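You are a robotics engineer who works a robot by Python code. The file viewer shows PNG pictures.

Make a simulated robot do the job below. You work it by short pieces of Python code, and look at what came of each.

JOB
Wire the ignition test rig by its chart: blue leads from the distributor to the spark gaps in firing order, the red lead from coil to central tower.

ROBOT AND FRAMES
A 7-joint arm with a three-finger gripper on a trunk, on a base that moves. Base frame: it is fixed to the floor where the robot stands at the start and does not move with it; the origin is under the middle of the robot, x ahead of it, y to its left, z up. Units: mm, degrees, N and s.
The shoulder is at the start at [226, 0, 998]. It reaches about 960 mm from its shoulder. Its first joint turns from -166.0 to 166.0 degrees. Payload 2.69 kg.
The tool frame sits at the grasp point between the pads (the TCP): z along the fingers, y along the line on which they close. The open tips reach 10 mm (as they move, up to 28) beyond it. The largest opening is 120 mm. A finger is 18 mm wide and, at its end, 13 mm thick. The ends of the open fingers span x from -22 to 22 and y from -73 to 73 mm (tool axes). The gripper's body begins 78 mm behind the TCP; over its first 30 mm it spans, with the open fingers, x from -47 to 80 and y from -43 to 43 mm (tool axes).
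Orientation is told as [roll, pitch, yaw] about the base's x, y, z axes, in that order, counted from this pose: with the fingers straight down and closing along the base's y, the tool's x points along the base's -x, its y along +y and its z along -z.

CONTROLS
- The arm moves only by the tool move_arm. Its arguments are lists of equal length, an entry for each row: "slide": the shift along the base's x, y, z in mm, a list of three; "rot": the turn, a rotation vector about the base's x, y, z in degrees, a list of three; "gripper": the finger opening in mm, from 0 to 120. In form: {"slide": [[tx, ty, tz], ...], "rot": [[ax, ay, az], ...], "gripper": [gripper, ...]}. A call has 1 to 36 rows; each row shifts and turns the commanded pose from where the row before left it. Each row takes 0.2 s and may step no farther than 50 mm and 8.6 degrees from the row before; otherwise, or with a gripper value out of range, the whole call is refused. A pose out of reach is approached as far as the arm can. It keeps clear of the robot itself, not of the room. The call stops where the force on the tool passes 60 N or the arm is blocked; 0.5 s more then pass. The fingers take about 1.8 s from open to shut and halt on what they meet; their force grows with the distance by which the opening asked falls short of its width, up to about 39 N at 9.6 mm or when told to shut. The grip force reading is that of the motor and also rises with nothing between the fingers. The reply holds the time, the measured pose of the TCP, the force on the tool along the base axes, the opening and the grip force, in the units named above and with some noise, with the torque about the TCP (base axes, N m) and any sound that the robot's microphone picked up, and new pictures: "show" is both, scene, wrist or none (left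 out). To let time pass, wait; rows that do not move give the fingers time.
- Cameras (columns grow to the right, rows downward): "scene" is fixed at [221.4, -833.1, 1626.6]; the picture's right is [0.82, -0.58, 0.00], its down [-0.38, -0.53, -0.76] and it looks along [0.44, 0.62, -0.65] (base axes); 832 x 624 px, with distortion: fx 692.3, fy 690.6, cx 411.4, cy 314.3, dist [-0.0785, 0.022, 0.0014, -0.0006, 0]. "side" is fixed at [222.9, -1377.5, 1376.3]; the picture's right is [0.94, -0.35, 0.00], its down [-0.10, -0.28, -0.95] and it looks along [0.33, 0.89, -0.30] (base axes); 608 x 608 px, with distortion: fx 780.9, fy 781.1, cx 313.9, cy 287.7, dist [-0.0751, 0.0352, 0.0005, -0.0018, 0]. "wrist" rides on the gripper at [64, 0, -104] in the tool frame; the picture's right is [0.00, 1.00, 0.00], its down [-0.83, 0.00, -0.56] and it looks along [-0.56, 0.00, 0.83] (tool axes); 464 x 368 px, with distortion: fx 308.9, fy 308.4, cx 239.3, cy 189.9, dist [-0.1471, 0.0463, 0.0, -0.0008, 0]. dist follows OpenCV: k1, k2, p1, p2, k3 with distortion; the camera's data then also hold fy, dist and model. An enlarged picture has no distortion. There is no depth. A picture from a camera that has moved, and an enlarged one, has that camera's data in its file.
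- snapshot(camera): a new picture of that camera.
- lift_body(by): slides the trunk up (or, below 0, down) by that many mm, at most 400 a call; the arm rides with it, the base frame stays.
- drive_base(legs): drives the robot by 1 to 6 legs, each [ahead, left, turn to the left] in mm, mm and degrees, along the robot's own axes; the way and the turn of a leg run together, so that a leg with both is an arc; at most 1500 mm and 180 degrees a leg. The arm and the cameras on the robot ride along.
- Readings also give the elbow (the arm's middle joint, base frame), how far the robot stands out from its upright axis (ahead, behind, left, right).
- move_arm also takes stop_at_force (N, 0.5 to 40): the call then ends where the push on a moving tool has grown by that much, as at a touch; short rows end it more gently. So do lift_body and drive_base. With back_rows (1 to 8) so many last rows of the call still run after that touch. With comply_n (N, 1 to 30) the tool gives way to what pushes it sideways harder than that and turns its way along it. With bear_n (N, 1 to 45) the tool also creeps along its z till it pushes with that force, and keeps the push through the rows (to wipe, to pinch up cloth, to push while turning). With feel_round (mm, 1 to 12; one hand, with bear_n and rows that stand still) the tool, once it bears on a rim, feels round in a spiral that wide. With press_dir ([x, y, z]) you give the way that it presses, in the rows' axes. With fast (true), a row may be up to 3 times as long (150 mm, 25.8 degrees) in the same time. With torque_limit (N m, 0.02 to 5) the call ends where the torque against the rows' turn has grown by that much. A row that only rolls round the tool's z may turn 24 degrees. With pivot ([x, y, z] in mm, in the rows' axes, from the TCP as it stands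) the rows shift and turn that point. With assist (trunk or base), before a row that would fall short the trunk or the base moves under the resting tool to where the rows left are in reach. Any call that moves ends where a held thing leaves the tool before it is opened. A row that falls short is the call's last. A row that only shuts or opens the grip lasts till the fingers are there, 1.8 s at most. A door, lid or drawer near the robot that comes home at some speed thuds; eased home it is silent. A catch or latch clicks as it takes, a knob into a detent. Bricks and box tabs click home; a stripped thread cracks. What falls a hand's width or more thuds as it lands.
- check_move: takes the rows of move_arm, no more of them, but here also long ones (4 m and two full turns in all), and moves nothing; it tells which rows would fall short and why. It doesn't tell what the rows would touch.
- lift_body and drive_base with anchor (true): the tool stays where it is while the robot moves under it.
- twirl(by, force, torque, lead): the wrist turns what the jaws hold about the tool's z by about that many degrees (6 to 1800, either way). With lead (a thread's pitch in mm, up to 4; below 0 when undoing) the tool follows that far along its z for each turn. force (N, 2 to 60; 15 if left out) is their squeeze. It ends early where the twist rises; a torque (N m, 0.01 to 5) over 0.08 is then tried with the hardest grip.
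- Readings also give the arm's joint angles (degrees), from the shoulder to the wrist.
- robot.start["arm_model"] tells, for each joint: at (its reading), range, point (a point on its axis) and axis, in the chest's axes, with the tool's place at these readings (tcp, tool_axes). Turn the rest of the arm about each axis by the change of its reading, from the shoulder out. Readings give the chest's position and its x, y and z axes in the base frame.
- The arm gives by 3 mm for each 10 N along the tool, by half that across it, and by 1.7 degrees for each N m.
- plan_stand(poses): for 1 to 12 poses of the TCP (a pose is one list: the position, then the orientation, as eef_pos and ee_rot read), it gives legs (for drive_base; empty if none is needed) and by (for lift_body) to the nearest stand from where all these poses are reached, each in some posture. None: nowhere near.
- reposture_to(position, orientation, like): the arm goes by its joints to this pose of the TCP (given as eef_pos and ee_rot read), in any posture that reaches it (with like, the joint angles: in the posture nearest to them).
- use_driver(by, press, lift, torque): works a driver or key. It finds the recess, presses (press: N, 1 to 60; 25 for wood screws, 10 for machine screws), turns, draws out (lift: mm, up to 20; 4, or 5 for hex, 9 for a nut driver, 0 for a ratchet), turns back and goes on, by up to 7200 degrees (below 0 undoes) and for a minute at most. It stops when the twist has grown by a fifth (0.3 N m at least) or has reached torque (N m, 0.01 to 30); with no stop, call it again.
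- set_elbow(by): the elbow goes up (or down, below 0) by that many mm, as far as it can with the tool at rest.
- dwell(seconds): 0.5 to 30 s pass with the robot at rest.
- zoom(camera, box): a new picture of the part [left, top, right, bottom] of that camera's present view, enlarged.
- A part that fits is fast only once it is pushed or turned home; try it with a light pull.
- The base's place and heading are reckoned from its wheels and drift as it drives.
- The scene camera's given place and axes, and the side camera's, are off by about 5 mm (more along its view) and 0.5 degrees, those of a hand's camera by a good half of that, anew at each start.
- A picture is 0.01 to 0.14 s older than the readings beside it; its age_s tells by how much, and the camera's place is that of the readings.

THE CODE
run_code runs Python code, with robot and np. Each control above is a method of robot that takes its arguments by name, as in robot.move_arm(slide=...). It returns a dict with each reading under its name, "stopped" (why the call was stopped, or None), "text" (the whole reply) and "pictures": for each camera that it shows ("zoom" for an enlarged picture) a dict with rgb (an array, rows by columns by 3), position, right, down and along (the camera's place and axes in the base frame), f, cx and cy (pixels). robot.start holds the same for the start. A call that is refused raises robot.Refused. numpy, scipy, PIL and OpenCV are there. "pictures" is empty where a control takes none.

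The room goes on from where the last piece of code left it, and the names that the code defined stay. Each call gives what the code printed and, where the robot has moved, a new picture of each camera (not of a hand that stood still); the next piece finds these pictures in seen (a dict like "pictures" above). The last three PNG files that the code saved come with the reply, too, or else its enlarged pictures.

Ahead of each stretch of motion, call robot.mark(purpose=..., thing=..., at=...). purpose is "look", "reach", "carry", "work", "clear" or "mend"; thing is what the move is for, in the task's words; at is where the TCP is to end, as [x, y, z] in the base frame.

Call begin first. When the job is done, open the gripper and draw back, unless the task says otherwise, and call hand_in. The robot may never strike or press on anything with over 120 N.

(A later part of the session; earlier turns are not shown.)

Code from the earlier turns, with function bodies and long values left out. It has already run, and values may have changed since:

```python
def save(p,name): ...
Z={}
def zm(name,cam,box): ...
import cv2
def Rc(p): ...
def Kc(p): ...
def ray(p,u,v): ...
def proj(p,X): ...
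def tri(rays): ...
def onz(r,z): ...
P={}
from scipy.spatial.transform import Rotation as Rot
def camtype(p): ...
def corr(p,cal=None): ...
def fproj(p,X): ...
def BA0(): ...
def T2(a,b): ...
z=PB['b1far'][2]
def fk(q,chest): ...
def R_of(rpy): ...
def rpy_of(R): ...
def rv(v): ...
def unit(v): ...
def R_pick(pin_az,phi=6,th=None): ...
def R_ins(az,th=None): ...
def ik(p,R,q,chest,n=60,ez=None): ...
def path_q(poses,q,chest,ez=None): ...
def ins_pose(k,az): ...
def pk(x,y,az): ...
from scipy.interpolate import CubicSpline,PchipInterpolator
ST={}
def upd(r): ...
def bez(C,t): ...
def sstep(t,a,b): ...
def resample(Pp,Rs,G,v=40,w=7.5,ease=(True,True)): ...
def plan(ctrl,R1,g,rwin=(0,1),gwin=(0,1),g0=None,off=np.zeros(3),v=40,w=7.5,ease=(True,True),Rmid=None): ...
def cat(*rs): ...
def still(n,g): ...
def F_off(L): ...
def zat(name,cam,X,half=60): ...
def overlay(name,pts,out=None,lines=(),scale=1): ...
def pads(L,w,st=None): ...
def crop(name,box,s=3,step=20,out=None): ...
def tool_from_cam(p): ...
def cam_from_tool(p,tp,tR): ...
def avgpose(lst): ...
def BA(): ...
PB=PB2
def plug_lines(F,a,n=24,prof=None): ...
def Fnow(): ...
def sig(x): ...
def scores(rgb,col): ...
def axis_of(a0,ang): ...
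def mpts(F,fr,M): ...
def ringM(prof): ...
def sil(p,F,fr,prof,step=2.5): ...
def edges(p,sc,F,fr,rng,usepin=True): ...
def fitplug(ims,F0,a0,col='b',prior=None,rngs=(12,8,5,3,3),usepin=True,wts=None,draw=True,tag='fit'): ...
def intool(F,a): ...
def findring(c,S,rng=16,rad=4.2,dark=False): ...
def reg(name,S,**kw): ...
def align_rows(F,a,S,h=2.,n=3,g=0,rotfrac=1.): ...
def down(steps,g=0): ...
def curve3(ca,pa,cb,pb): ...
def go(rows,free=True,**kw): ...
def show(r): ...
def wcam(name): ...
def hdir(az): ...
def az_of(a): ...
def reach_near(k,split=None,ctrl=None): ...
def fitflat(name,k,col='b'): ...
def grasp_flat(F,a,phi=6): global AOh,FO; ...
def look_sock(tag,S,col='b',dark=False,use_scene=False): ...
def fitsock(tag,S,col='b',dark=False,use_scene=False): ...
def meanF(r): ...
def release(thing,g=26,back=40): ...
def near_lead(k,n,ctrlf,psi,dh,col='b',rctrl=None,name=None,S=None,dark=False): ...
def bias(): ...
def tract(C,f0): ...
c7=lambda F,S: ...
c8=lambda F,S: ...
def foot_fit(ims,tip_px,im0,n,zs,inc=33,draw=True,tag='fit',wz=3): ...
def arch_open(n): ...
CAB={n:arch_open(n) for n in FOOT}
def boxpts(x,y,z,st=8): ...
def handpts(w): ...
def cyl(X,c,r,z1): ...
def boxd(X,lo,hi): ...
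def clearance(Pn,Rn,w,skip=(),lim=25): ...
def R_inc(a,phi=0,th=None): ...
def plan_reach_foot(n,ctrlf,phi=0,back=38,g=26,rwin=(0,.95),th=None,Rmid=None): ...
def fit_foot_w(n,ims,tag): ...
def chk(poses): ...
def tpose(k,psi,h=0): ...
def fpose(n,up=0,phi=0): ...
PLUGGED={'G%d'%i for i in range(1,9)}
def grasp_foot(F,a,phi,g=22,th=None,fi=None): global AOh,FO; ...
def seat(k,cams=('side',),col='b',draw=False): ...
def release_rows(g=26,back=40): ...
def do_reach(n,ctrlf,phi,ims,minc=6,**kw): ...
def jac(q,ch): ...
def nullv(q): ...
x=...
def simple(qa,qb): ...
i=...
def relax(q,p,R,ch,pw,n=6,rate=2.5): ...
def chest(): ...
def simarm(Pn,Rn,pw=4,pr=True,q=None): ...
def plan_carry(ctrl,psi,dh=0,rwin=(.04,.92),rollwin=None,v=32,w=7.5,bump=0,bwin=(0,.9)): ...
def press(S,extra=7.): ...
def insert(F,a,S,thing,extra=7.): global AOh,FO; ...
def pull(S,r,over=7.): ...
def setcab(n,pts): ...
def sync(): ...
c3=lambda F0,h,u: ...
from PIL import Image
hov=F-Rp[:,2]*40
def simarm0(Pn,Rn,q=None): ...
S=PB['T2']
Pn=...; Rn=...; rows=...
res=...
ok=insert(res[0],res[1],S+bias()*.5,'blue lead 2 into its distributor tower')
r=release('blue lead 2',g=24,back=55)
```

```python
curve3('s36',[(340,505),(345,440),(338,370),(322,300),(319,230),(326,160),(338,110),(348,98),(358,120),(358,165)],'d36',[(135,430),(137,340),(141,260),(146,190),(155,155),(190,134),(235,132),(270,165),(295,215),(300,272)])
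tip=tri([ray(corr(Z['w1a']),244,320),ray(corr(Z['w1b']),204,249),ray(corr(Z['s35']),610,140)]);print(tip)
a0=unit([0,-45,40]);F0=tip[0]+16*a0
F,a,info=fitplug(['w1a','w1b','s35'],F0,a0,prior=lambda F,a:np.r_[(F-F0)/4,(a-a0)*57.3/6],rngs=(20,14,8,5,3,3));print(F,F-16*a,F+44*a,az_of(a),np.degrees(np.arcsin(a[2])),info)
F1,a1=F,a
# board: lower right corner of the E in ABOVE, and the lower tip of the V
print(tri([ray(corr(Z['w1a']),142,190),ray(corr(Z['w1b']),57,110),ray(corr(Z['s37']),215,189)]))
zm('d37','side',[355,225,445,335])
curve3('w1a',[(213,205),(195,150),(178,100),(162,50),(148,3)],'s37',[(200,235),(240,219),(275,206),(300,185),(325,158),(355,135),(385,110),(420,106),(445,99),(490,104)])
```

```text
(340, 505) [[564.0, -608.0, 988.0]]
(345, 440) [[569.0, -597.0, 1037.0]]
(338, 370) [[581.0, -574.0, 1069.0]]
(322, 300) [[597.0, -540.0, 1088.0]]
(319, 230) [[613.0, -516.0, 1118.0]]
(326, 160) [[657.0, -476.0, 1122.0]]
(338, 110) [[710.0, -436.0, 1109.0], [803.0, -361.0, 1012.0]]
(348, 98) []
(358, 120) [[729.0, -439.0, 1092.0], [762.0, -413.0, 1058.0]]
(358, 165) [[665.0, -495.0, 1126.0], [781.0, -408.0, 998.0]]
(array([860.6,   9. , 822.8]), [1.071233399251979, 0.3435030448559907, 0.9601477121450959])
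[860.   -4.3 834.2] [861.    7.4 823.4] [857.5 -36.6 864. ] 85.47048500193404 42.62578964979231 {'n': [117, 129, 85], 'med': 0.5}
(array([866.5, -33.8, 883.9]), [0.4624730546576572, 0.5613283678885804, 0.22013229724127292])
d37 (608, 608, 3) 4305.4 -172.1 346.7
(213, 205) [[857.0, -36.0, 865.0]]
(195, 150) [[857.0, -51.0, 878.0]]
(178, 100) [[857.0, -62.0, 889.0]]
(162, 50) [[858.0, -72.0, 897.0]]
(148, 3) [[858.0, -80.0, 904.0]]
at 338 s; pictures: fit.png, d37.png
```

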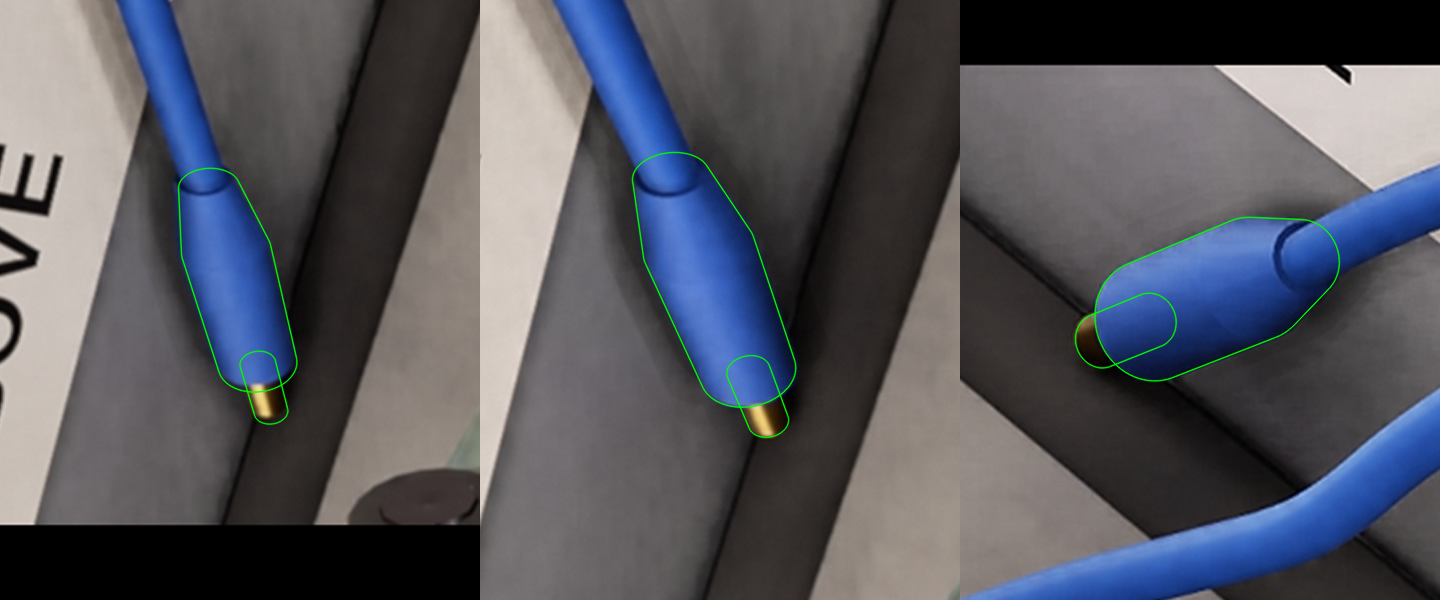

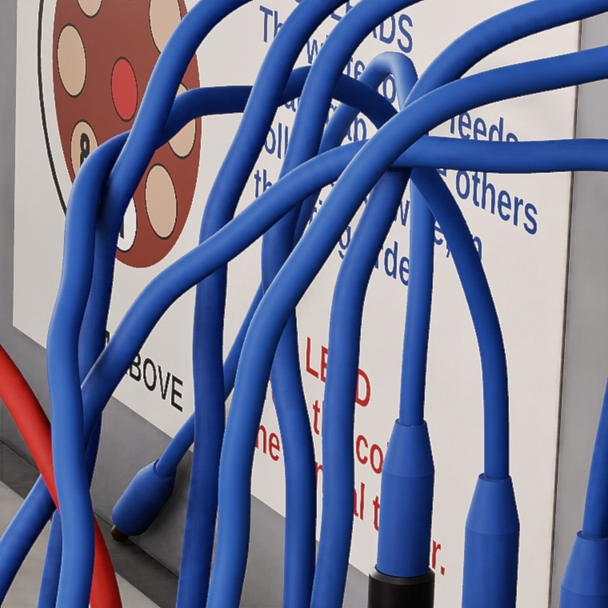

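```python
setcab(2,[[562,-610,985],[569,-597,1037],[581,-574,1069],[597,-540,1088],[613,-516,1118],[657,-476,1122],[710,-436,1109],[762,-413,1058],[781,-408,998],[782,-405,985]])
C=CAB[1];c=corr(Z['s37']);uv=fproj(c,C)
im=np.asarray(Z['s37']['rgb']).astype(np.uint8).copy()
for i in range(0,90,3):
    cv2.circle(im,tuple(int(v) for v in uv[i]),3,(0,255,0),-1);cv2.putText(im,str(i),(int(uv[i][0])-8,int(uv[i][1])+24),0,.4,(0,90,0),1)
Image.fromarray(im).save('tr.png')
print(C[18:48:2].round(0))
i=32;P=C[i];tg=unit(C[i+3]-C[i-3]);print(P,tg)
z=np.array([np.cos(np.radians(8)),0,-np.sin(np.radians(8))]);x=unit(tg-z*(tg@z));Rq=np.array([x,np.cross(z,x),z]).T
OP=np.array([0,0,22.]);F0=ST['p']+ST['R']@OP;hov=P-z*40
rows,Pn,Rn=plan([F0+[-5,150,40],[520,-330,1030],hov-z*110+[0,-30,0],hov],Rq,22,g0=ST['g'],off=OP,v=45,w=8,rwin=(.3,.97))
print(len(rows['slide']),robot.check_move(**rows)['text']);clearance(Pn,Rn,24,lim=45);o=simarm(Pn,Rn);o=simarm0(Pn,Rn);print((Pn+Rn.apply(OP))[::2].round(0))
```

```text
Traceback (most recent call last):
  File "code121", line 5, in <module>
    cv2.circle(im,tuple(int(v) for v in uv[i]),3,(0,255,0),-1);cv2.putText(im,str(i),(int(uv[i][0])-8,int(uv[i][1])+24),0,.4,(0,90,0),1)
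                                        ~~^^^
IndexError: index 72 is out of bounds for axis 0 with size 70
at 338 s; pictures: none, as the robot has not moved
```

```python
im=np.asarray(Z['s37']['rgb']).astype(np.uint8).copy()
for i in range(0,len(C),3):
    cv2.circle(im,tuple(int(v) for v in uv[i]),3,(0,255,0),-1);cv2.putText(im,str(i),(int(uv[i][0])-8,int(uv[i][1])+24),0,.4,(0,90,0),1)
Image.fromarray(im).save('tr.png')
print(np.c_[np.arange(len(C)),C][18:48:2].round(0))
i=29;P=C[i];tg=unit(C[i+3]-C[i-3]);print(P,tg)
z=np.array([np.cos(np.radians(8)),0,-np.sin(np.radians(8))]);x=unit(tg-z*(tg@z));Rq=np.array([x,np.cross(z,x),z]).T
OP=np.array([0,0,22.]);F0=ST['p']+ST['R']@OP;hov=P-z*40
rows,Pn,Rn=plan([F0+[-5,150,40],[520,-330,1030],hov-z*110+[0,-30,0],hov],Rq,22,g0=ST['g'],off=OP,v=45,w=8,rwin=(.3,.97))
print(len(rows['slide']),robot.check_move(**rows)['text']);clearance(Pn,Rn,24,lim=45);o=simarm(Pn,Rn);o=simarm0(Pn,Rn);print((Pn+Rn.apply(OP))[::2].round(0))
```

```text
[[  18.  855. -105.  933.]
 [  20.  855. -112.  942.]
 [  22.  855. -119.  952.]
 [  24.  855. -127.  962.]
 [  26.  855. -134.  972.]
 [  28.  854. -142.  982.]
 [  30.  853. -151.  993.]
 [  32.  852. -162. 1003.]
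 [  34.  847. -176. 1014.]
 [  36.  841. -191. 1025.]
 [  38.  837. -205. 1035.]
 [  40.  834. -216. 1044.]
 [  42.  831. -226. 1053.]
 [  44.  829. -237. 1061.]
 [  46.  826. -249. 1064.]]
[ 853.7 -146.1  987.5] [-0.1 -0.7  0.7]
17 every row is in reach
near: {'T2': (41.8, 'tips', 1.5), 'lead2': (43.8, 'tips', 1.5), 'T1': (43.2, 'tips', 2.5), 'T8': (42.0, 'tips', 3.5), 'lead8': (42.3, 'tips', 3.5), 'leadr': (25.8, 'tips', 7.0), 'CO': (31.0, 'tips', 7.0), 'lead1': (28.8, 'tips', 17.0)}
[[ 106   71  -44   63  -64   81  -59  125 -359  902  229]
 [ 119   70  -56   88  -57   68  -48   54 -334  894  243]
 [ 122   63  -55  114  -70   62  -27   46 -313  852  233]
 [ 115   58  -58  132  -93   55   11   87 -315  823  183]
 [  96   54  -60  138 -129   59   54  197 -318  796  101]
 [  72   50  -58  130 -151   64   70  312 -282  780   13]]
[  68   50  -57  126 -154   63   70  330 -272  779   -4]
[[ 104   69  -39   63  -68   83  -58  135 -358  894  227]
 [ 108   65  -40   77  -70   81  -50  115 -345  869  232]
 [ 113   59  -42   97  -72   77  -37   92 -324  836  234]
 [ 115   56  -45  114  -77   71  -24   87 -311  816  221]
 [ 114   54  -50  127  -87   64   -3   96 -306  804  193]
 [ 108   54  -56  135 -106   58   26  129 -313  800  154]
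 [  95   53  -60  138 -129   59   53  199 -316  794  100]
 [  79   52  -60  133 -147   63   70  282 -300  788   38]
 [  72   53  -60  127 -153   62   73  319 -289  793   10]]
[  71   53  -60  126 -154   61   74  323 -288  794    6]
[[ 505. -620.  982.]
 [ 505. -576.  992.]
 [ 513. -492. 1008.]
 [ 537. -410. 1016.]
 [ 577. -335. 1017.]
 [ 631. -269. 1014.]
 [ 694. -212. 1008.]
 [ 765. -166. 1000.]
 [ 808. -148.  994.]]
at 338 s; pictures: scene, wrist, side, tr.png
```

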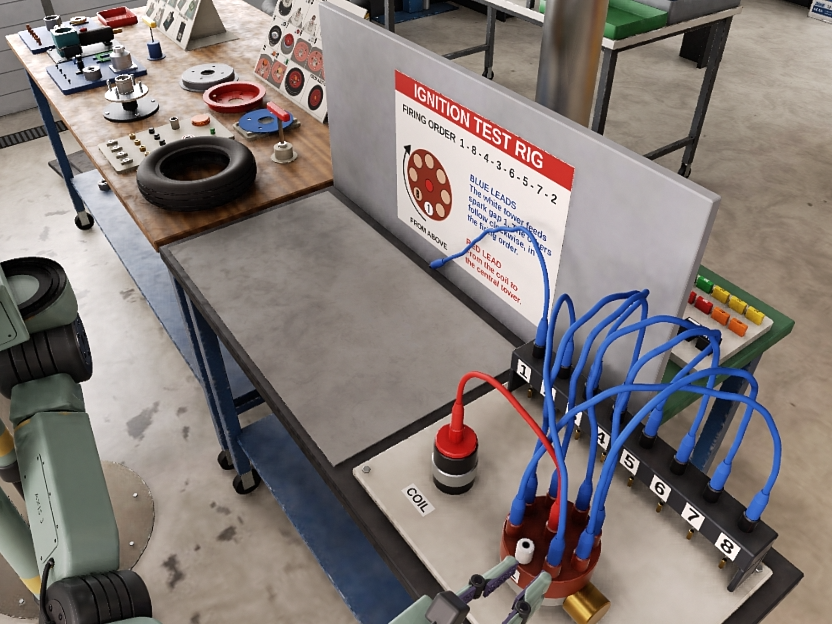

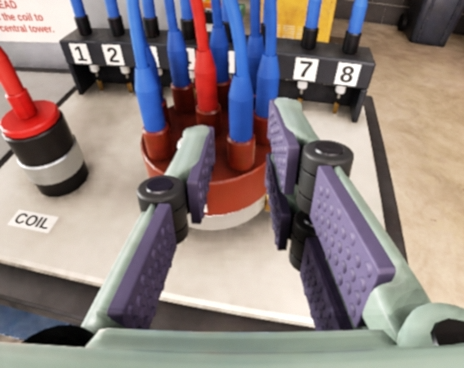

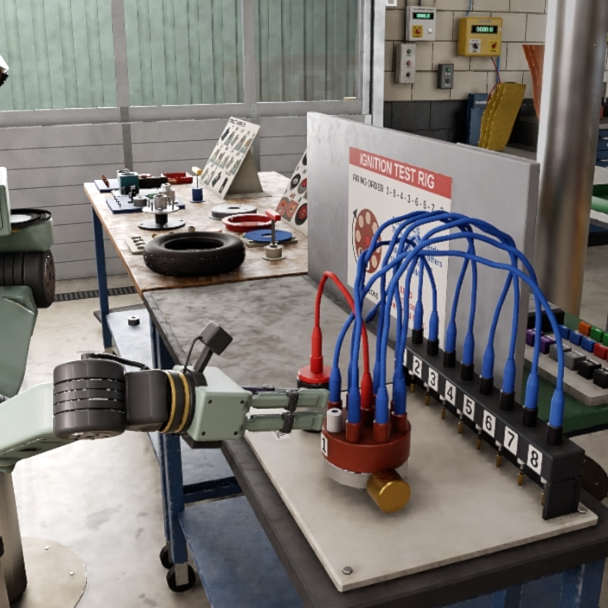

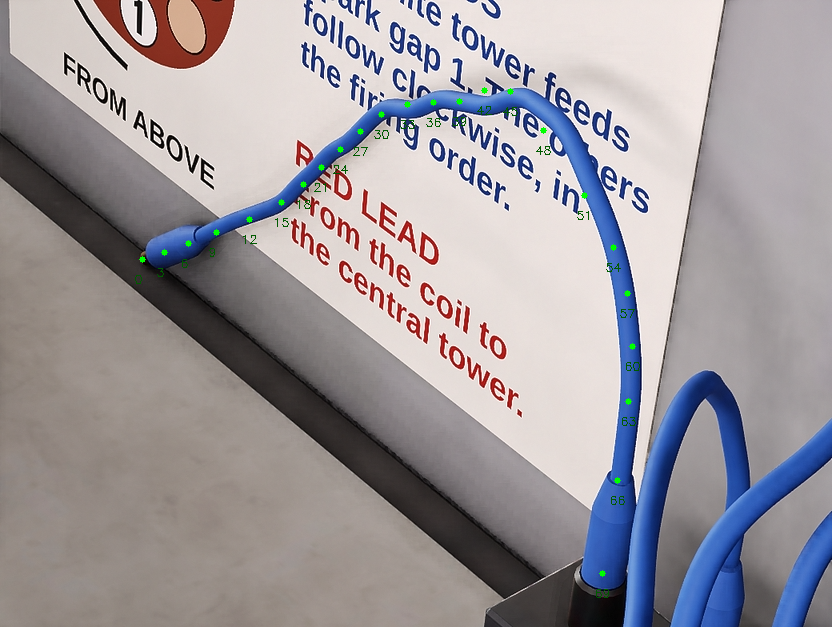

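```python
i=38;P=C[i].copy();tg=unit(C[i+3]-C[i-3]);print(P,tg)
for phi in (35,50):
    Rq=R_inc(tg,phi,th=0);z=Rq[:,2];print('z',z*100)
    OP=np.array([0,0,20.]);F0=ST['p']+ST['R']@OP;hov=P-z*40
    rows,Pn,Rn=plan([F0+[-5,150,50],[520,-330,1050],hov-z*70+[-30,-20,0],hov],Rq,22,g0=ST['g'],off=OP,v=45,w=8,rwin=(.15,.92))
    print(len(rows['slide']),robot.check_move(**rows)['text']);clearance(Pn,Rn,24,lim=35);o=simarm(Pn,Rn);o=simarm0(Pn,Rn);print((Pn+Rn.apply(OP))[::2].round(0))
    clearance(np.array([P-Rq@OP]*2),Rot.from_matrix([Rq]*2),22,lim=45)
```

```text
[ 836.6 -204.9 1034.5] [-0.2 -0.8  0.6]
z [ 40.6 -63.1 -66.1]
19 every row is in reach
near: {'leadr': (28.5, 'tips', 7.5), 'board': (21.4, 'tips', 19.0), 'lead1': (33.1, 'tips', 19.0)}
[[ 106   71  -44   63  -64   81  -59  125 -359  902  229]
 [ 119   71  -56   88  -57   69  -48   56 -335  897  247]
 [ 122   66  -54  120  -84   59   -2   39 -316  867  247]
 [ 114   79  -55  137 -115   67   58   76 -354  944  247]
 [  95  104  -60  133 -119   86  104  194 -363 1099  247]
 [  68  118  -72  109 -110  101  127  345 -292 1177  245]
 [  49  118  -83   88 -111  102  129  428 -233 1169  227]]
[  49  117  -83   87 -112  102  128  432 -232 1166  225]
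[[ 104   69  -39   63  -68   83  -58  135 -358  894  227]
 [ 108   65  -40   77  -69   81  -50  115 -346  870  234]
 [ 113   60  -42   99  -73   75  -34   90 -326  841  239]
 [ 118   60  -48  120  -88   66   -1   68 -317  839  241]
 [ 115   68  -51  134 -108   66   37   74 -338  883  239]
 [ 104   80  -52  138 -122   80   71  136 -371  955  235]
 [  88   93  -55  133 -125   98   96  237 -374 1032  229]
 [  71  101  -60  119 -124  111  114  341 -336 1084  207]
 [  53  106  -67   98 -124  116  123  429 -269 1108  184]
 [  46  106  -71   88 -126  113  122  457 -241 1106  183]]
[  46  106  -71   87 -127  112  122  459 -239 1104  182]
[[ 503. -620.  982.]
 [ 503. -576.  996.]
 [ 513. -491. 1019.]
 [ 539. -415. 1037.]
 [ 571. -359. 1050.]
 [ 607. -312. 1060.]
 [ 649. -269. 1069.]
 [ 700. -228. 1075.]
 [ 770. -187. 1076.]
 [ 815. -178. 1065.]]
near: {'board': (6.1, 'tips', 1.0), 'lead1': (7.2, 'tips', 1.0)}
z [ 62.1 -58.8 -51.9]
18 every row is in reach
near: {'leadr': (29.8, 'tips', 7.0), 'board': (32.3, 'tips', 18.0), 'lead1': (33.2, 'tips', 18.0)}
[[ 106   71  -44   63  -64   81  -59  125 -359  902  229]
 [ 119   71  -56   88  -57   69  -48   55 -335  897  247]
 [ 122   64  -53  120  -82   59   -4   42 -313  856  246]
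 [ 114   73  -55  139 -117   64   58   79 -348  911  234]
 [  94   98  -60  137 -127   85  108  200 -372 1065  247]
 [  66  112  -72  114 -122   98  133  359 -305 1142  235]
 [  58  110  -76  105 -126   97  132  401 -284 1128  208]]
[  58  110  -76  105 -126   97  132  401 -284 1128  208]
[[ 104   69  -39   63  -68   83  -58  135 -358  894  227]
 [ 108   65  -40   77  -69   81  -50  115 -346  870  234]
 [ 113   60  -42   98  -73   75  -34   90 -326  840  239]
 [ 118   59  -47  120  -86   65   -3   70 -313  830  236]
 [ 116   64  -51  135 -108   64   36   75 -330  861  230]
 [ 104   74  -53  141 -126   77   72  137 -365  920  217]
 [  87   86  -55  137 -133   96   99  246 -375  991  196]
 [  68   94  -60  123 -135  109  117  361 -336 1040  169]
 [  55   97  -64  108 -138  110  123  424 -291 1054  144]
 [  54   97  -66  105 -139  107  122  433 -284 1052  140]]
[  54   97  -66  105 -139  107  122  433 -284 1052  140]
[[ 503. -620.  982.]
 [ 503. -576.  996.]
 [ 512. -491. 1019.]
 [ 538. -412. 1036.]
 [ 572. -352. 1048.]
 [ 611. -301. 1057.]
 [ 658. -254. 1065.]
 [ 721. -208. 1069.]
 [ 789. -181. 1063.]
 [ 812. -181. 1055.]]
near: {'board': (8.2, 'tips', 0.0), 'lead1': (7.1, 'tips', 0.0)}
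at 338 s; pictures: scene, wrist, side
```

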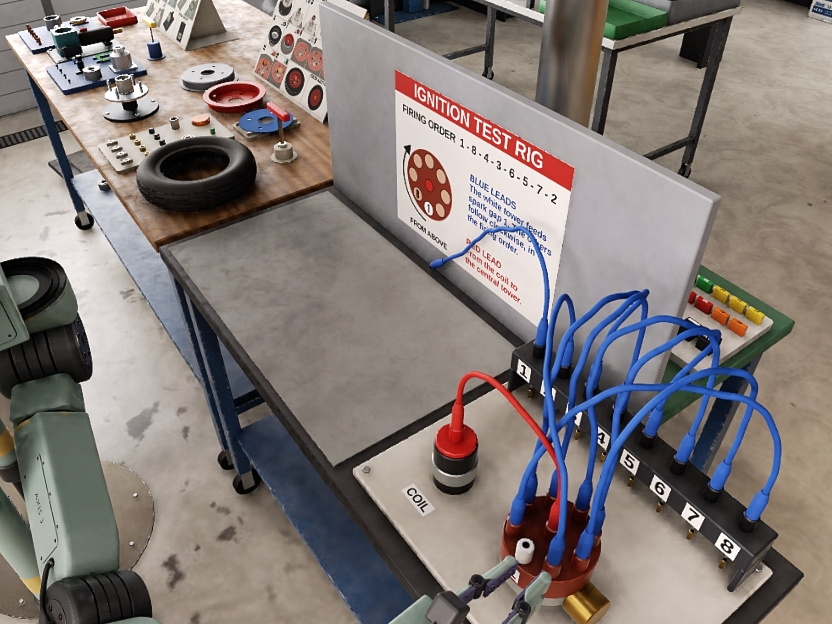

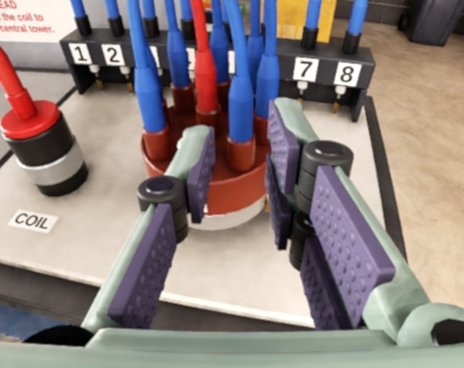

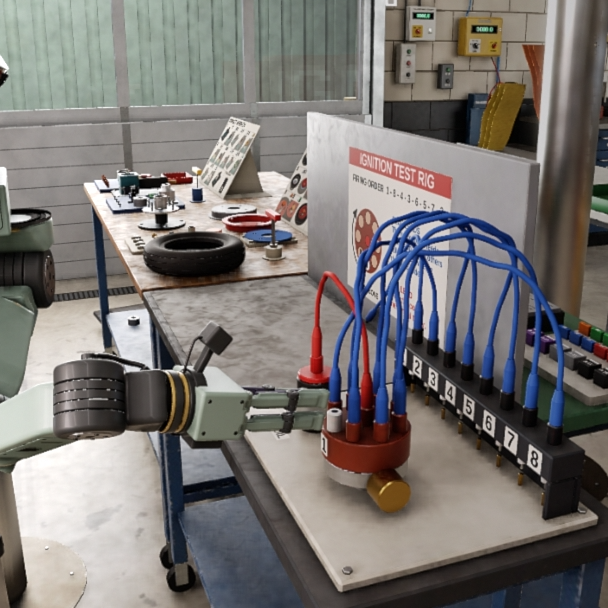

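```python
i=39;P=C[i].copy();tg=unit(C[i+3]-C[i-3]);Rq=R_inc(tg,55,th=0);z=Rq[:,2]
OP=np.array([0,0,20.]);F0=ST['p']+ST['R']@OP;hov=P-z*40
rows,Pn,Rn=plan([F0+[-5,150,50],[520,-330,1050],hov-z*50+[-40,-30,0],hov],Rq,19,g0=ST['g'],off=OP,v=45,w=8,rwin=(.15,.92))
t_=robot.check_move(**rows)['text'];print(len(rows['slide']),t_);b=clearance(Pn,Rn,24,lim=22);o=simarm(Pn,Rn);o0=simarm0(Pn,Rn)
if not b and 'every row' in t_ and min(o[:,-1].min(),o0[:,-1].min())>80:
    robot.mark(purpose='mend',thing='cable of blue lead 1, whose free plug leans on the chart board',at=(P-Rq@OP).tolist());r=go(rows)
    zm('w1c','wrist',[120,20,360,260]);wcam('w1c');zat('s38','scene',P,half=45);zat('d38','side',P,half=40)
```

```text
18 every row is in reach
near: {}
[[ 106   71  -44   63  -64   81  -59  125 -359  902  229]
 [ 118   71  -56   87  -57   69  -48   56 -336  899  247]
 [ 122   64  -53  118  -80   59   -8   42 -312  855  245]
 [ 115   69  -55  138 -115   62   51   77 -340  887  226]
 [  97   92  -61  138 -131   81  103  184 -377 1025  231]
 [  70  107  -70  119 -129   95  130  341 -326 1114  220]
 [  62  106  -74  110 -132   95  129  386 -304 1106  195]]
[  62  106  -74  110 -132   95  129  386 -304 1106  195]
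[[ 104   69  -39   63  -68   83  -58  135 -358  894  227]
 [ 108   65  -40   76  -69   81  -50  115 -346  871  234]
 [ 113   61  -42   97  -72   76  -35   92 -327  842  239]
 [ 117   58  -47  118  -84   66   -7   73 -312  827  235]
 [ 116   62  -51  133 -105   62   30   74 -324  848  226]
 [ 106   70  -53  140 -125   73   66  126 -357  895  210]
 [  90   81  -55  138 -136   91   93  227 -375  957  185]
 [  71   89  -59  127 -140  105  112  342 -347 1007  149]
 [  59   92  -63  114 -144  107  118  407 -309 1025  135]
 [  57   92  -64  110 -145  105  118  419 -300 1025  130]]
[  57   92  -64  110 -145  105  118  419 -300 1025  130]
t 342.4 p [792.4, -177.5, 1065.4] rpy [-55.5, 37.7, 73.5] F [-0.3, 0.2, -0.2] open 19.4 0.1 q [61, 104, -73, 110, -134, 96, 128] elb [390, -303, 1093] 
w1c (374, 464, 3) 453.9 230.5 267.3
at 342 s; pictures: scene, wrist, side, w1c.png, s38.png, d38.png
```

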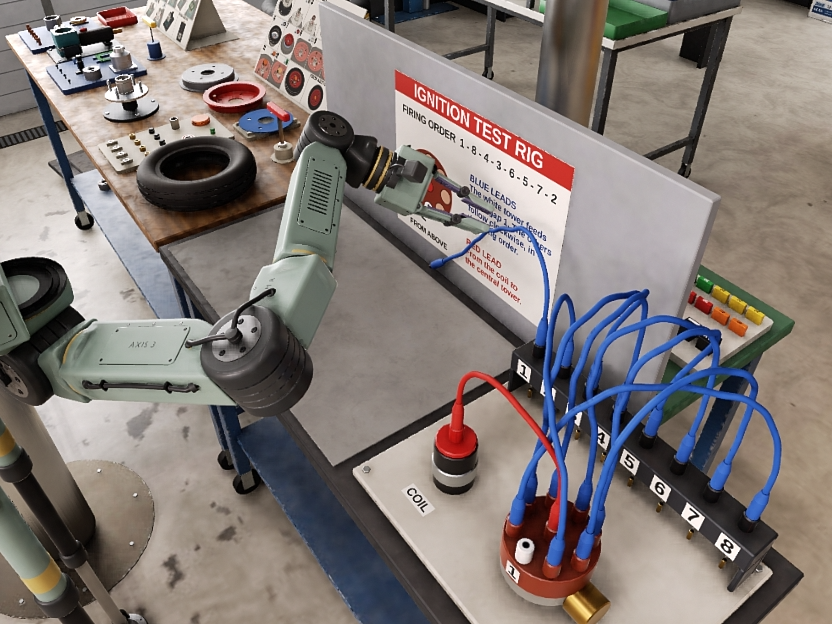

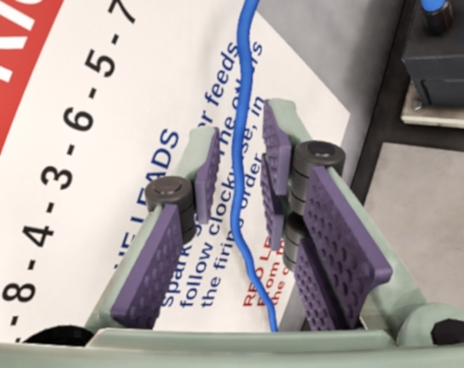

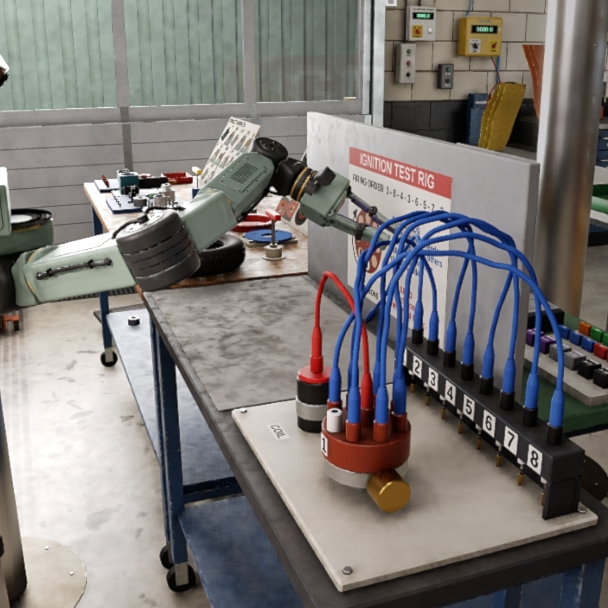

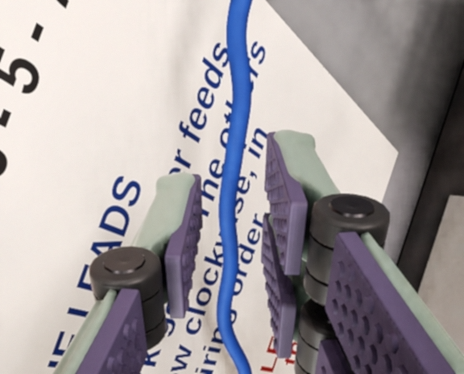

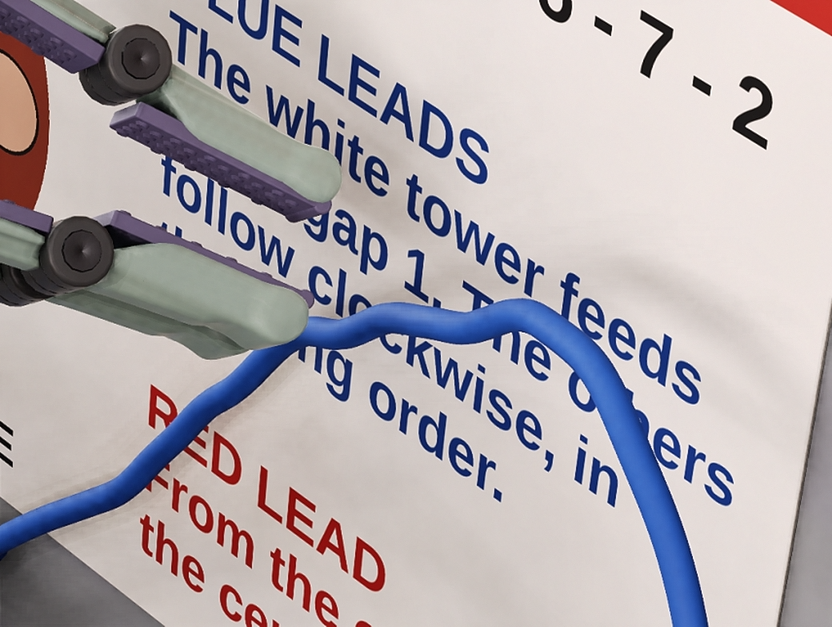

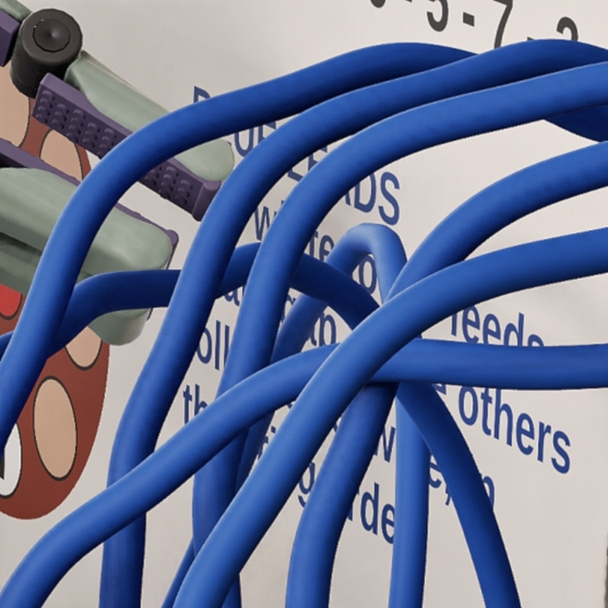

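```python
def curve3r(ca,pa,cb,pb):
    ca,cb=corr(Z[ca]),corr(Z[cb]);pb=np.array(pb,float);t=np.linspace(0,len(pb)-1,400);pbb=PchipInterpolator(np.arange(len(pb)),pb)(t)
    rb=[ray(cb,*q) for q in pbb];out=[]
    for q in pa:
        ra=ray(ca,*q);n=unit(np.cross(ra[1],cb['position']-ca['position']));e=np.array([d@n for o,d in rb])
        js=[j for j in range(len(e)-1) if e[j]*e[j+1]<=0]
        X=[tri([ra,rb[j]])[0] for j in js];out.append(X)
        print(q,[x.round(1).tolist() for x in X],[(ST['R'].T@(x-ST['p'])).round(1).tolist() for x in X])
    return out
o=curve3r('w1c',[(238,20),(239,60),(241,100),(236,140),(230,180),(228,220),(230,260),(225,300),(230,340)],'s38',[(0,540),(60,512),(125,487),(165,445),(210,400),(260,360),(300,335),(345,332),(400,317),(465,327),(525,315),(580,347),(620,415),(655,495),(685,590)])
c=corr(Z['w1c']);print(fproj(c,P))
```

```text
(238, 20) [[824.5, -249.5, 1065.6], [836.0, -257.6, 1057.3]] [[47.6, 2.0, 61.7], [46.2, 2.1, 78.0]]
(239, 60) [[826.7, -240.5, 1058.1], [848.4, -254.0, 1041.3]] [[35.7, 2.4, 61.5], [30.9, 2.8, 91.7]]
(241, 100) [[827.3, -229.9, 1051.0], [862.5, -248.7, 1021.5]] [[23.1, 3.2, 59.2], [11.7, 4.2, 107.5]]
(236, 140) [[829.6, -217.7, 1045.1], [878.1, -238.3, 1003.1]] [[9.8, 1.5, 56.6], [-10.9, 2.1, 120.7]]
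(230, 180) [[833.9, -205.2, 1037.4], [897.7, -225.0, 980.2]] [[-5.4, -0.6, 55.9], [-39.3, -0.8, 137.1]]
(228, 220) [[839.3, -192.2, 1026.6], [923.1, -209.0, 947.6]] [[-23.1, -1.4, 57.3], [-77.0, -2.2, 160.5]]
(230, 260) [[842.2, -177.8, 1015.0], [958.3, -188.3, 898.1]] [[-41.7, -0.6, 56.4], [-130.7, -0.9, 195.5]]
(225, 300) [[849.1, -160.8, 1002.6]] [[-63.8, -2.8, 57.2]]
(230, 340) [[853.7, -142.9, 985.3]] [[-88.9, -0.6, 58.2]]
[[230.6 164.1]]
at 342 s; pictures: none, as the robot has not moved
```

```python
R=ST['R'];d=R@np.array([0,.4,35.5]);Pq=ST['p']+d+R@OP;print(Pq)
b=clearance(np.array([ST['p']+d]*2),Rot.from_matrix([R]*2),18,lim=30)
if b['board'][0]>6:
    rows=dict(slide=[(d*u).tolist() for u in (.35,.35,.2,.1)]+[[0,0,0]]*3,rot=[[0,0,0]]*7,gripper=[18,18,18,18,2,2,2])
    r=go(rows,free=False)
    Pq=ST['p']+ST['R']@OP
    G=PB['G1'];rad=np.linalg.norm((Pq-G)[:2]);h0=np.degrees(np.arctan2(*(Pq-G)[[1,0]]));print(rad,h0)
    P1=np.r_[G[:2]+rad*np.array([np.cos(np.radians(97)),np.sin(np.radians(97))]),Pq[2]];print(P1)
```

```text
[ 831.7 -209.3 1040.3]
near: {'board': (15.7, 'tips', 0.0), 'lead1': (4.6, 'tips', 1.0)}
t 344.8 p [816.6, -196.5, 1048.9] rpy [-55.5, 37.6, 73.5] F [1.1, -0.5, -0.2] open 6.1 37.2 q [61, 102, -76, 106, -137, 92, 127] elb [396, -306, 1084] ['mean force: [-0.04, -0.09, 0.34]']
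153.6442008017363 71.60542392034034
[ 764.  -202.7 1039.9]
at 345 s; pictures: scene, wrist, side
```

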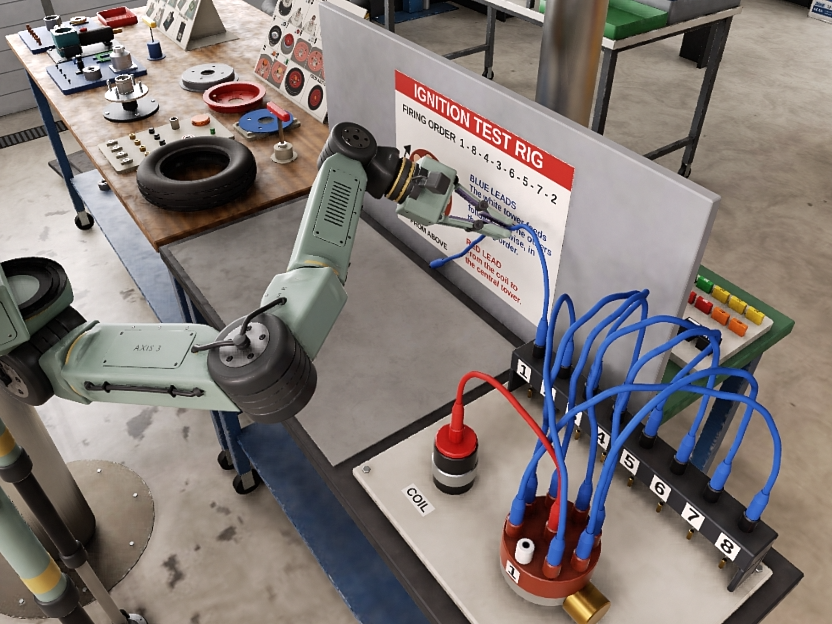

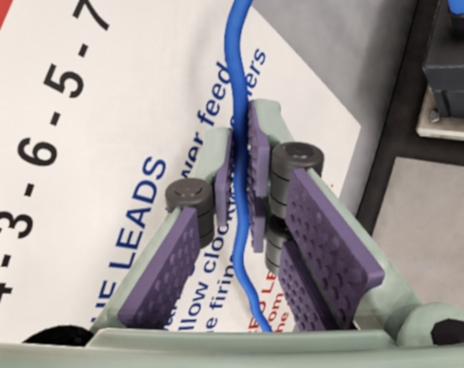

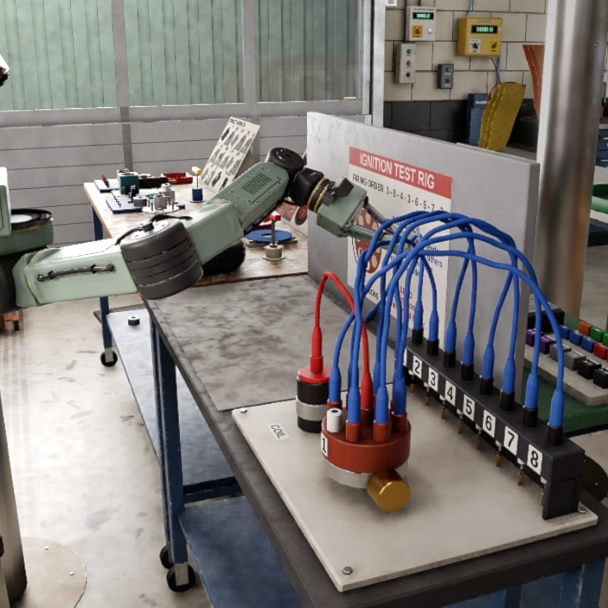

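```python
t=np.linspace(0,1,201);u=sstep(t,.08,.92);bm=np.sin(np.pi*t)**.8
h=np.radians(h0+(97-h0)*u);Q=np.c_[G[0]+rad*np.cos(h),G[1]+rad*np.sin(h),Pq[2]+40*bm+3*t]
Rs=Rot.from_rotvec(np.radians(20)*u[:,None]*[0,0,1.])*Rot.from_rotvec(np.radians(14)*bm[:,None]*[1.,0,0])*Rot.from_matrix(ST['R'])
rows,Pn,Rn=resample(Q-Rs.apply(OP),Rs,0*t+2,v=14,w=4.5)
t_=robot.check_move(**rows)['text'];print(len(rows['slide']),t_);b=clearance(Pn,Rn,7,skip=(1,),lim=40);o=simarm(Pn,Rn)
if 'every row' in t_ and b.get('board',(99,))[0]>8:
    robot.mark(purpose='mend',thing='blue lead 1, swung away from the chart board so that its plug can be gripped',at=Pn[-1].tolist());r=go(rows)
    zm('s39','scene',[330,200,570,380])
```

```text
12 every row is in reach
near: {'board': (20.0, 'tips', 0.0)}
[[  61  103  -76  106 -137   92  127  393 -306 1086  174]
 [  63  105  -70  103 -127   89  127  383 -309 1098  188]
 [  71  103  -63  109 -117   83  119  336 -336 1090  205]
 [  78   97  -63  120 -122   79  111  299 -359 1053  200]
 [  78   94  -65  123 -130   80  111  300 -361 1036  189]]
[  78   94  -65  123 -130   80  111  300 -361 1036  189]
t 350.2 p [747.9, -195.1, 1052.0] rpy [-55.4, 37.6, 93.8] F [-0.6, -0.4, 1.5] open 6.6 38.4 q [78, 93, -65, 123, -130, 80, 110] elb [300, -358, 1031] 
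s39 (627, 832, 3) 2386.2 281.3 398.7
at 350 s; pictures: scene, wrist, side, s39.png
```

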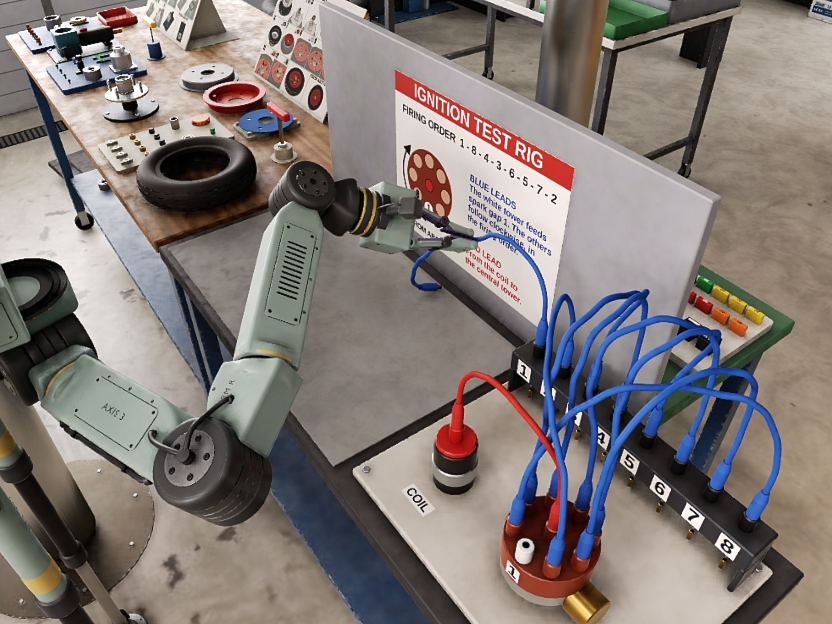

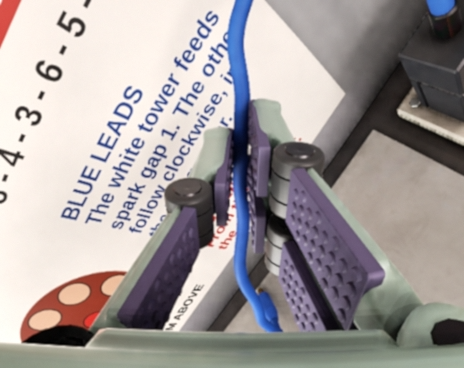

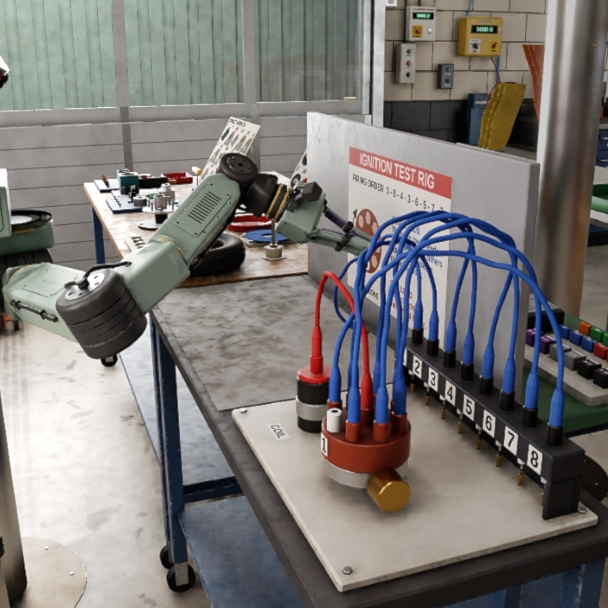

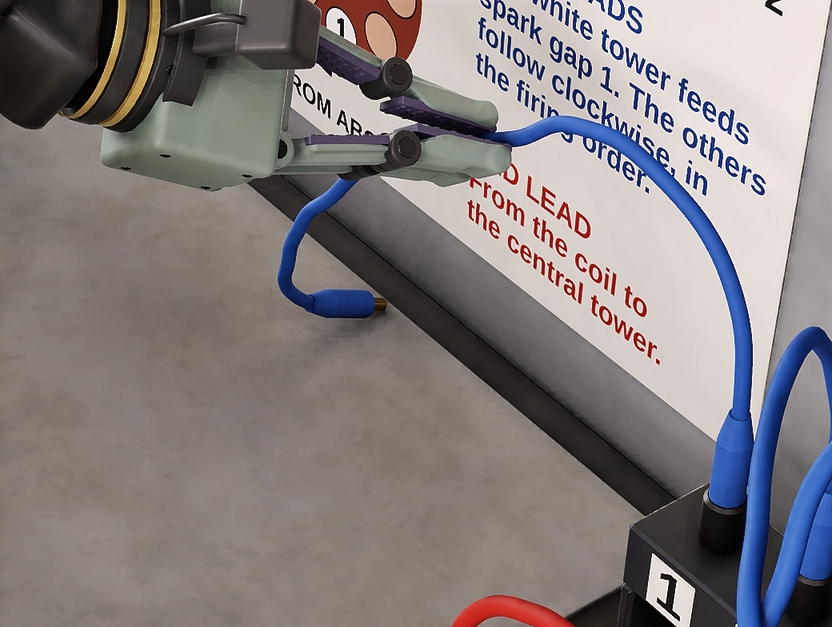

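```python
tip=onz(ray(corr(Z['s39']),385,304),825.4);print('tip',tip)
zat('s40','scene',tip+[-15,10,15],half=40);zat('d40','side',tip+[-15,10,40],half=45)
from scipy.optimize import minimize
def rod(L,th0,p0,Lb,mp,tip=None,init=None,n=30,floor=None):
    "planar elastica, root clamped at p0 with slope th0; 60 mm rigid plug of mp cable-mm at the end"
    ds=L/n
    def pts(th):
        d=np.c_[np.cos(th),np.sin(th)];P=p0+np.vstack([[0,0],np.cumsum(d*np.r_[[ds]*n,60][:,None],0)]);return P
    def E(th):
        P=pts(th);k=np.diff(np.r_[th0,th]);w=np.r_[2,[1]*(n-1),2]
        e=.5*Lb**3*(w*k**2).sum()/ds+ds*(.5*(P[:n,1]+P[1:n+1,1])).sum()+mp*(P[n,1]*.6+P[n+1,1]*.4)
        if tip is not None: e+=50*((P[-1]-tip)**2).sum()
        return e/1e4
    th=np.linspace(th0,-1.1,n+1) if init is None else init
    th=minimize(E,th,method='BFGS').x;return pts(th),th
# fit to the hanging red lead: top z 1045 at r 55, F at r 210 z 861.5, slope -65
best=[]
for Lb in (110,130,150,170,190):
    for mp in (60,120,180,260):
        P_,th=rod(301,np.pi/2,np.array([0,989.]),Lb,mp)
        F_=P_[-2]+(P_[-1]-P_[-2])*44/60;best.append((np.hypot(F_[0]-210,F_[1]-861.5)+abs(P_[:,1].max()-1045)+abs(np.degrees(th[-1])+65),Lb,mp,F_.round(),P_[:,1].max().round(),np.degrees(th[-1]).round()))
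best.sort(key=lambda b:b[0]);print(best[:5])
```

```text
tip [838.3 -56.4 825.4]
[(np.float64(16.80765102684269), 150, 180, array([221., 857.]), np.float64(1041.0), np.float64(-64.0)), (np.float64(40.5673969332244), 130, 60, array([238., 868.]), np.float64(1040.0), np.float64(-57.0)), (np.float64(42.51225854802405), 170, 260, array([237., 883.]), np.float64(1047.0), np.float64(-59.0)), (np.float64(57.99170693614968), 130, 120, array([197., 824.]), np.float64(1033.0), np.float64(-71.0)), (np.float64(58.15316659534331), 150, 260, array([193., 826.]), np.float64(1035.0), np.float64(-73.0))]
at 353 s; pictures: s40.png, d40.png
```

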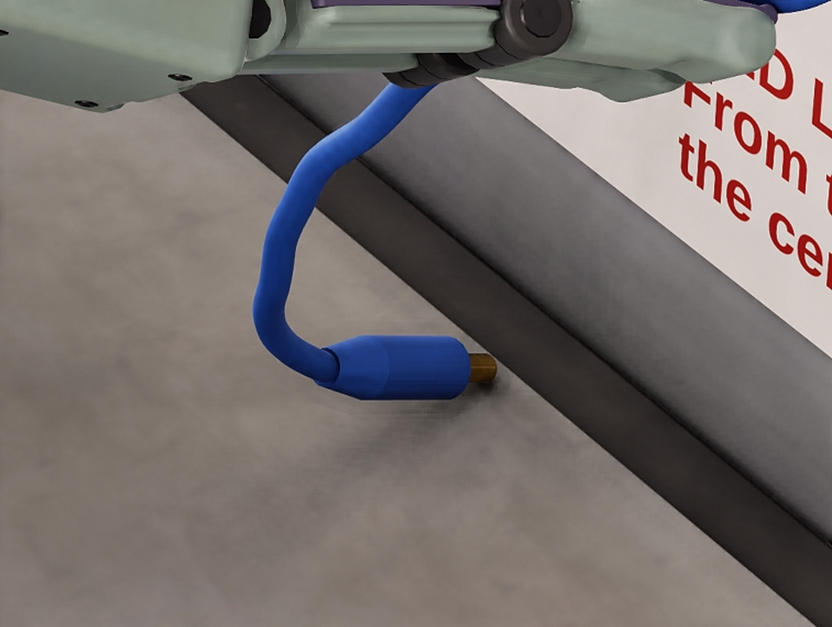

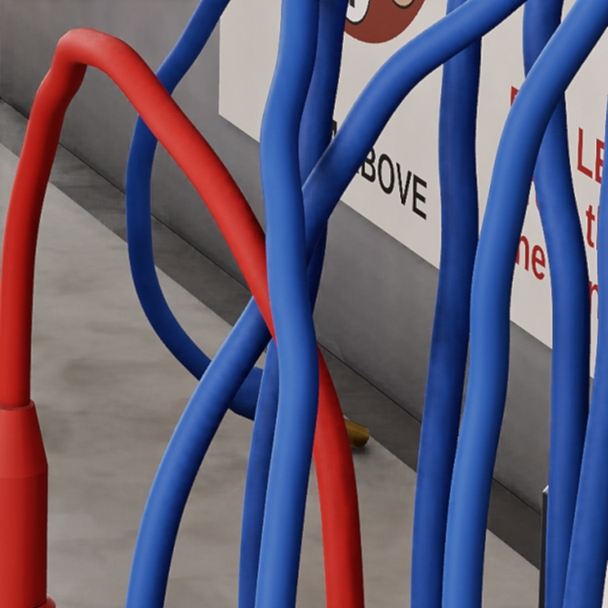

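```python
def rod(L,th0,p0,Lb=150,mp=190,tip=None,init=None,n=24,thend=None,plug=60.):
    ds=L/n;ln=np.r_[[ds]*n,plug];w=np.r_[2,[1]*(n-1),2]
    m=np.r_[ds*(n-np.arange(n)-.5)+mp,mp*.4]
    def pts(th): return p0+np.vstack([[0,0],np.cumsum(np.c_[np.cos(th),np.sin(th)]*ln[:,None],0)])
    def E(th):
        k=np.diff(np.r_[th0,th]);c=Lb**3/ds;e=.5*c*(w*k**2).sum()+(m*ln*np.sin(th)).sum()
        g=c*(w*k-np.r_[(w*k)[1:],0])+m*ln*np.cos(th)
        if tip is not None:
            d=pts(th)[-1]-tip;e+=50*(d**2).sum();g+=100*ln*(-d[0]*np.sin(th)+d[1]*np.cos(th))
        if thend is not None: e+=1e7*(th[-1]-thend)**2;g[-1]+=2e7*(th[-1]-thend)
        return e/1e4,g/1e4
    th=np.linspace(th0,-1.1,n+1) if init is None else init
    th=minimize(E,th,jac=True,method='BFGS').x;P=pts(th)
    return P,th,(np.zeros(2) if tip is None else -100*(P[-1]-tip))
for sl in (-36,-20,-5,10):
    P_,th,f=rod(255,np.radians(sl),np.array([0,0.]));print('root slope',sl,'tip',P_[-1].round(),'plug slope',np.degrees(th[-1]).round())
for R_ in (270,300,330,370):
    P_,th,f=rod(470,np.pi/2,np.array([0,989.]),tip=np.array([R_,825.]));print(R_,'top',P_[:,1].max().round(),'at s=215',P_[11].round(),np.degrees(th[11]).round(),'plug slope',np.degrees(th[-1]).round(),'tip force',f.round())
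P_,th,f=rod(470,np.pi/2,np.array([0,989.]));print('free',P_[-1].round(),P_[11].round(),np.degrees(th[11]).round())
a0=unit([-.75,.5,.4]);F0=tip+16*a0
F,a,info=fitplug(['s40','d40'],F0,a0,prior=lambda F,a:np.r_[(F-16*a-tip)/2,(a-a0)*57.3/15],rngs=(25,16,10,6,3,3),wts=[1,.5]);print(F,F-16*a,F+44*a,az_of(a),np.degrees(np.arcsin(a[2])),info)
```

```text
root slope -36 tip [ 100. -292.] plug slope -81.0
root slope -20 tip [ 127. -276.] plug slope -78.0
root slope -5 tip [ 150. -258.] plug slope -75.0
root slope 10 tip [ 171. -236.] plug slope -72.0
270 top 1095.0 at s=215 [ 154. 1088.] -23.0 plug slope -90.0 tip force [-112.  417.]
300 top 1092.0 at s=215 [ 155. 1083.] -25.0 plug slope -79.0 tip force [-129.  402.]
330 top 1087.0 at s=215 [ 158. 1075.] -28.0 plug slope -67.0 tip force [-143.  386.]
370 top 1076.0 at s=215 [ 162. 1055.] -34.0 plug slope -48.0 tip force [-153.  357.]
free [171. 616.] [140. 928.] -75.0
[823.2 -57.6 833.4] [837.  -55.6 825.5] [785.3 -63.2 855. ] 8.402465464472114 29.460121373079957 {'n': [167, 59], 'med': 0.45}
at 353 s; pictures: fit.png
```

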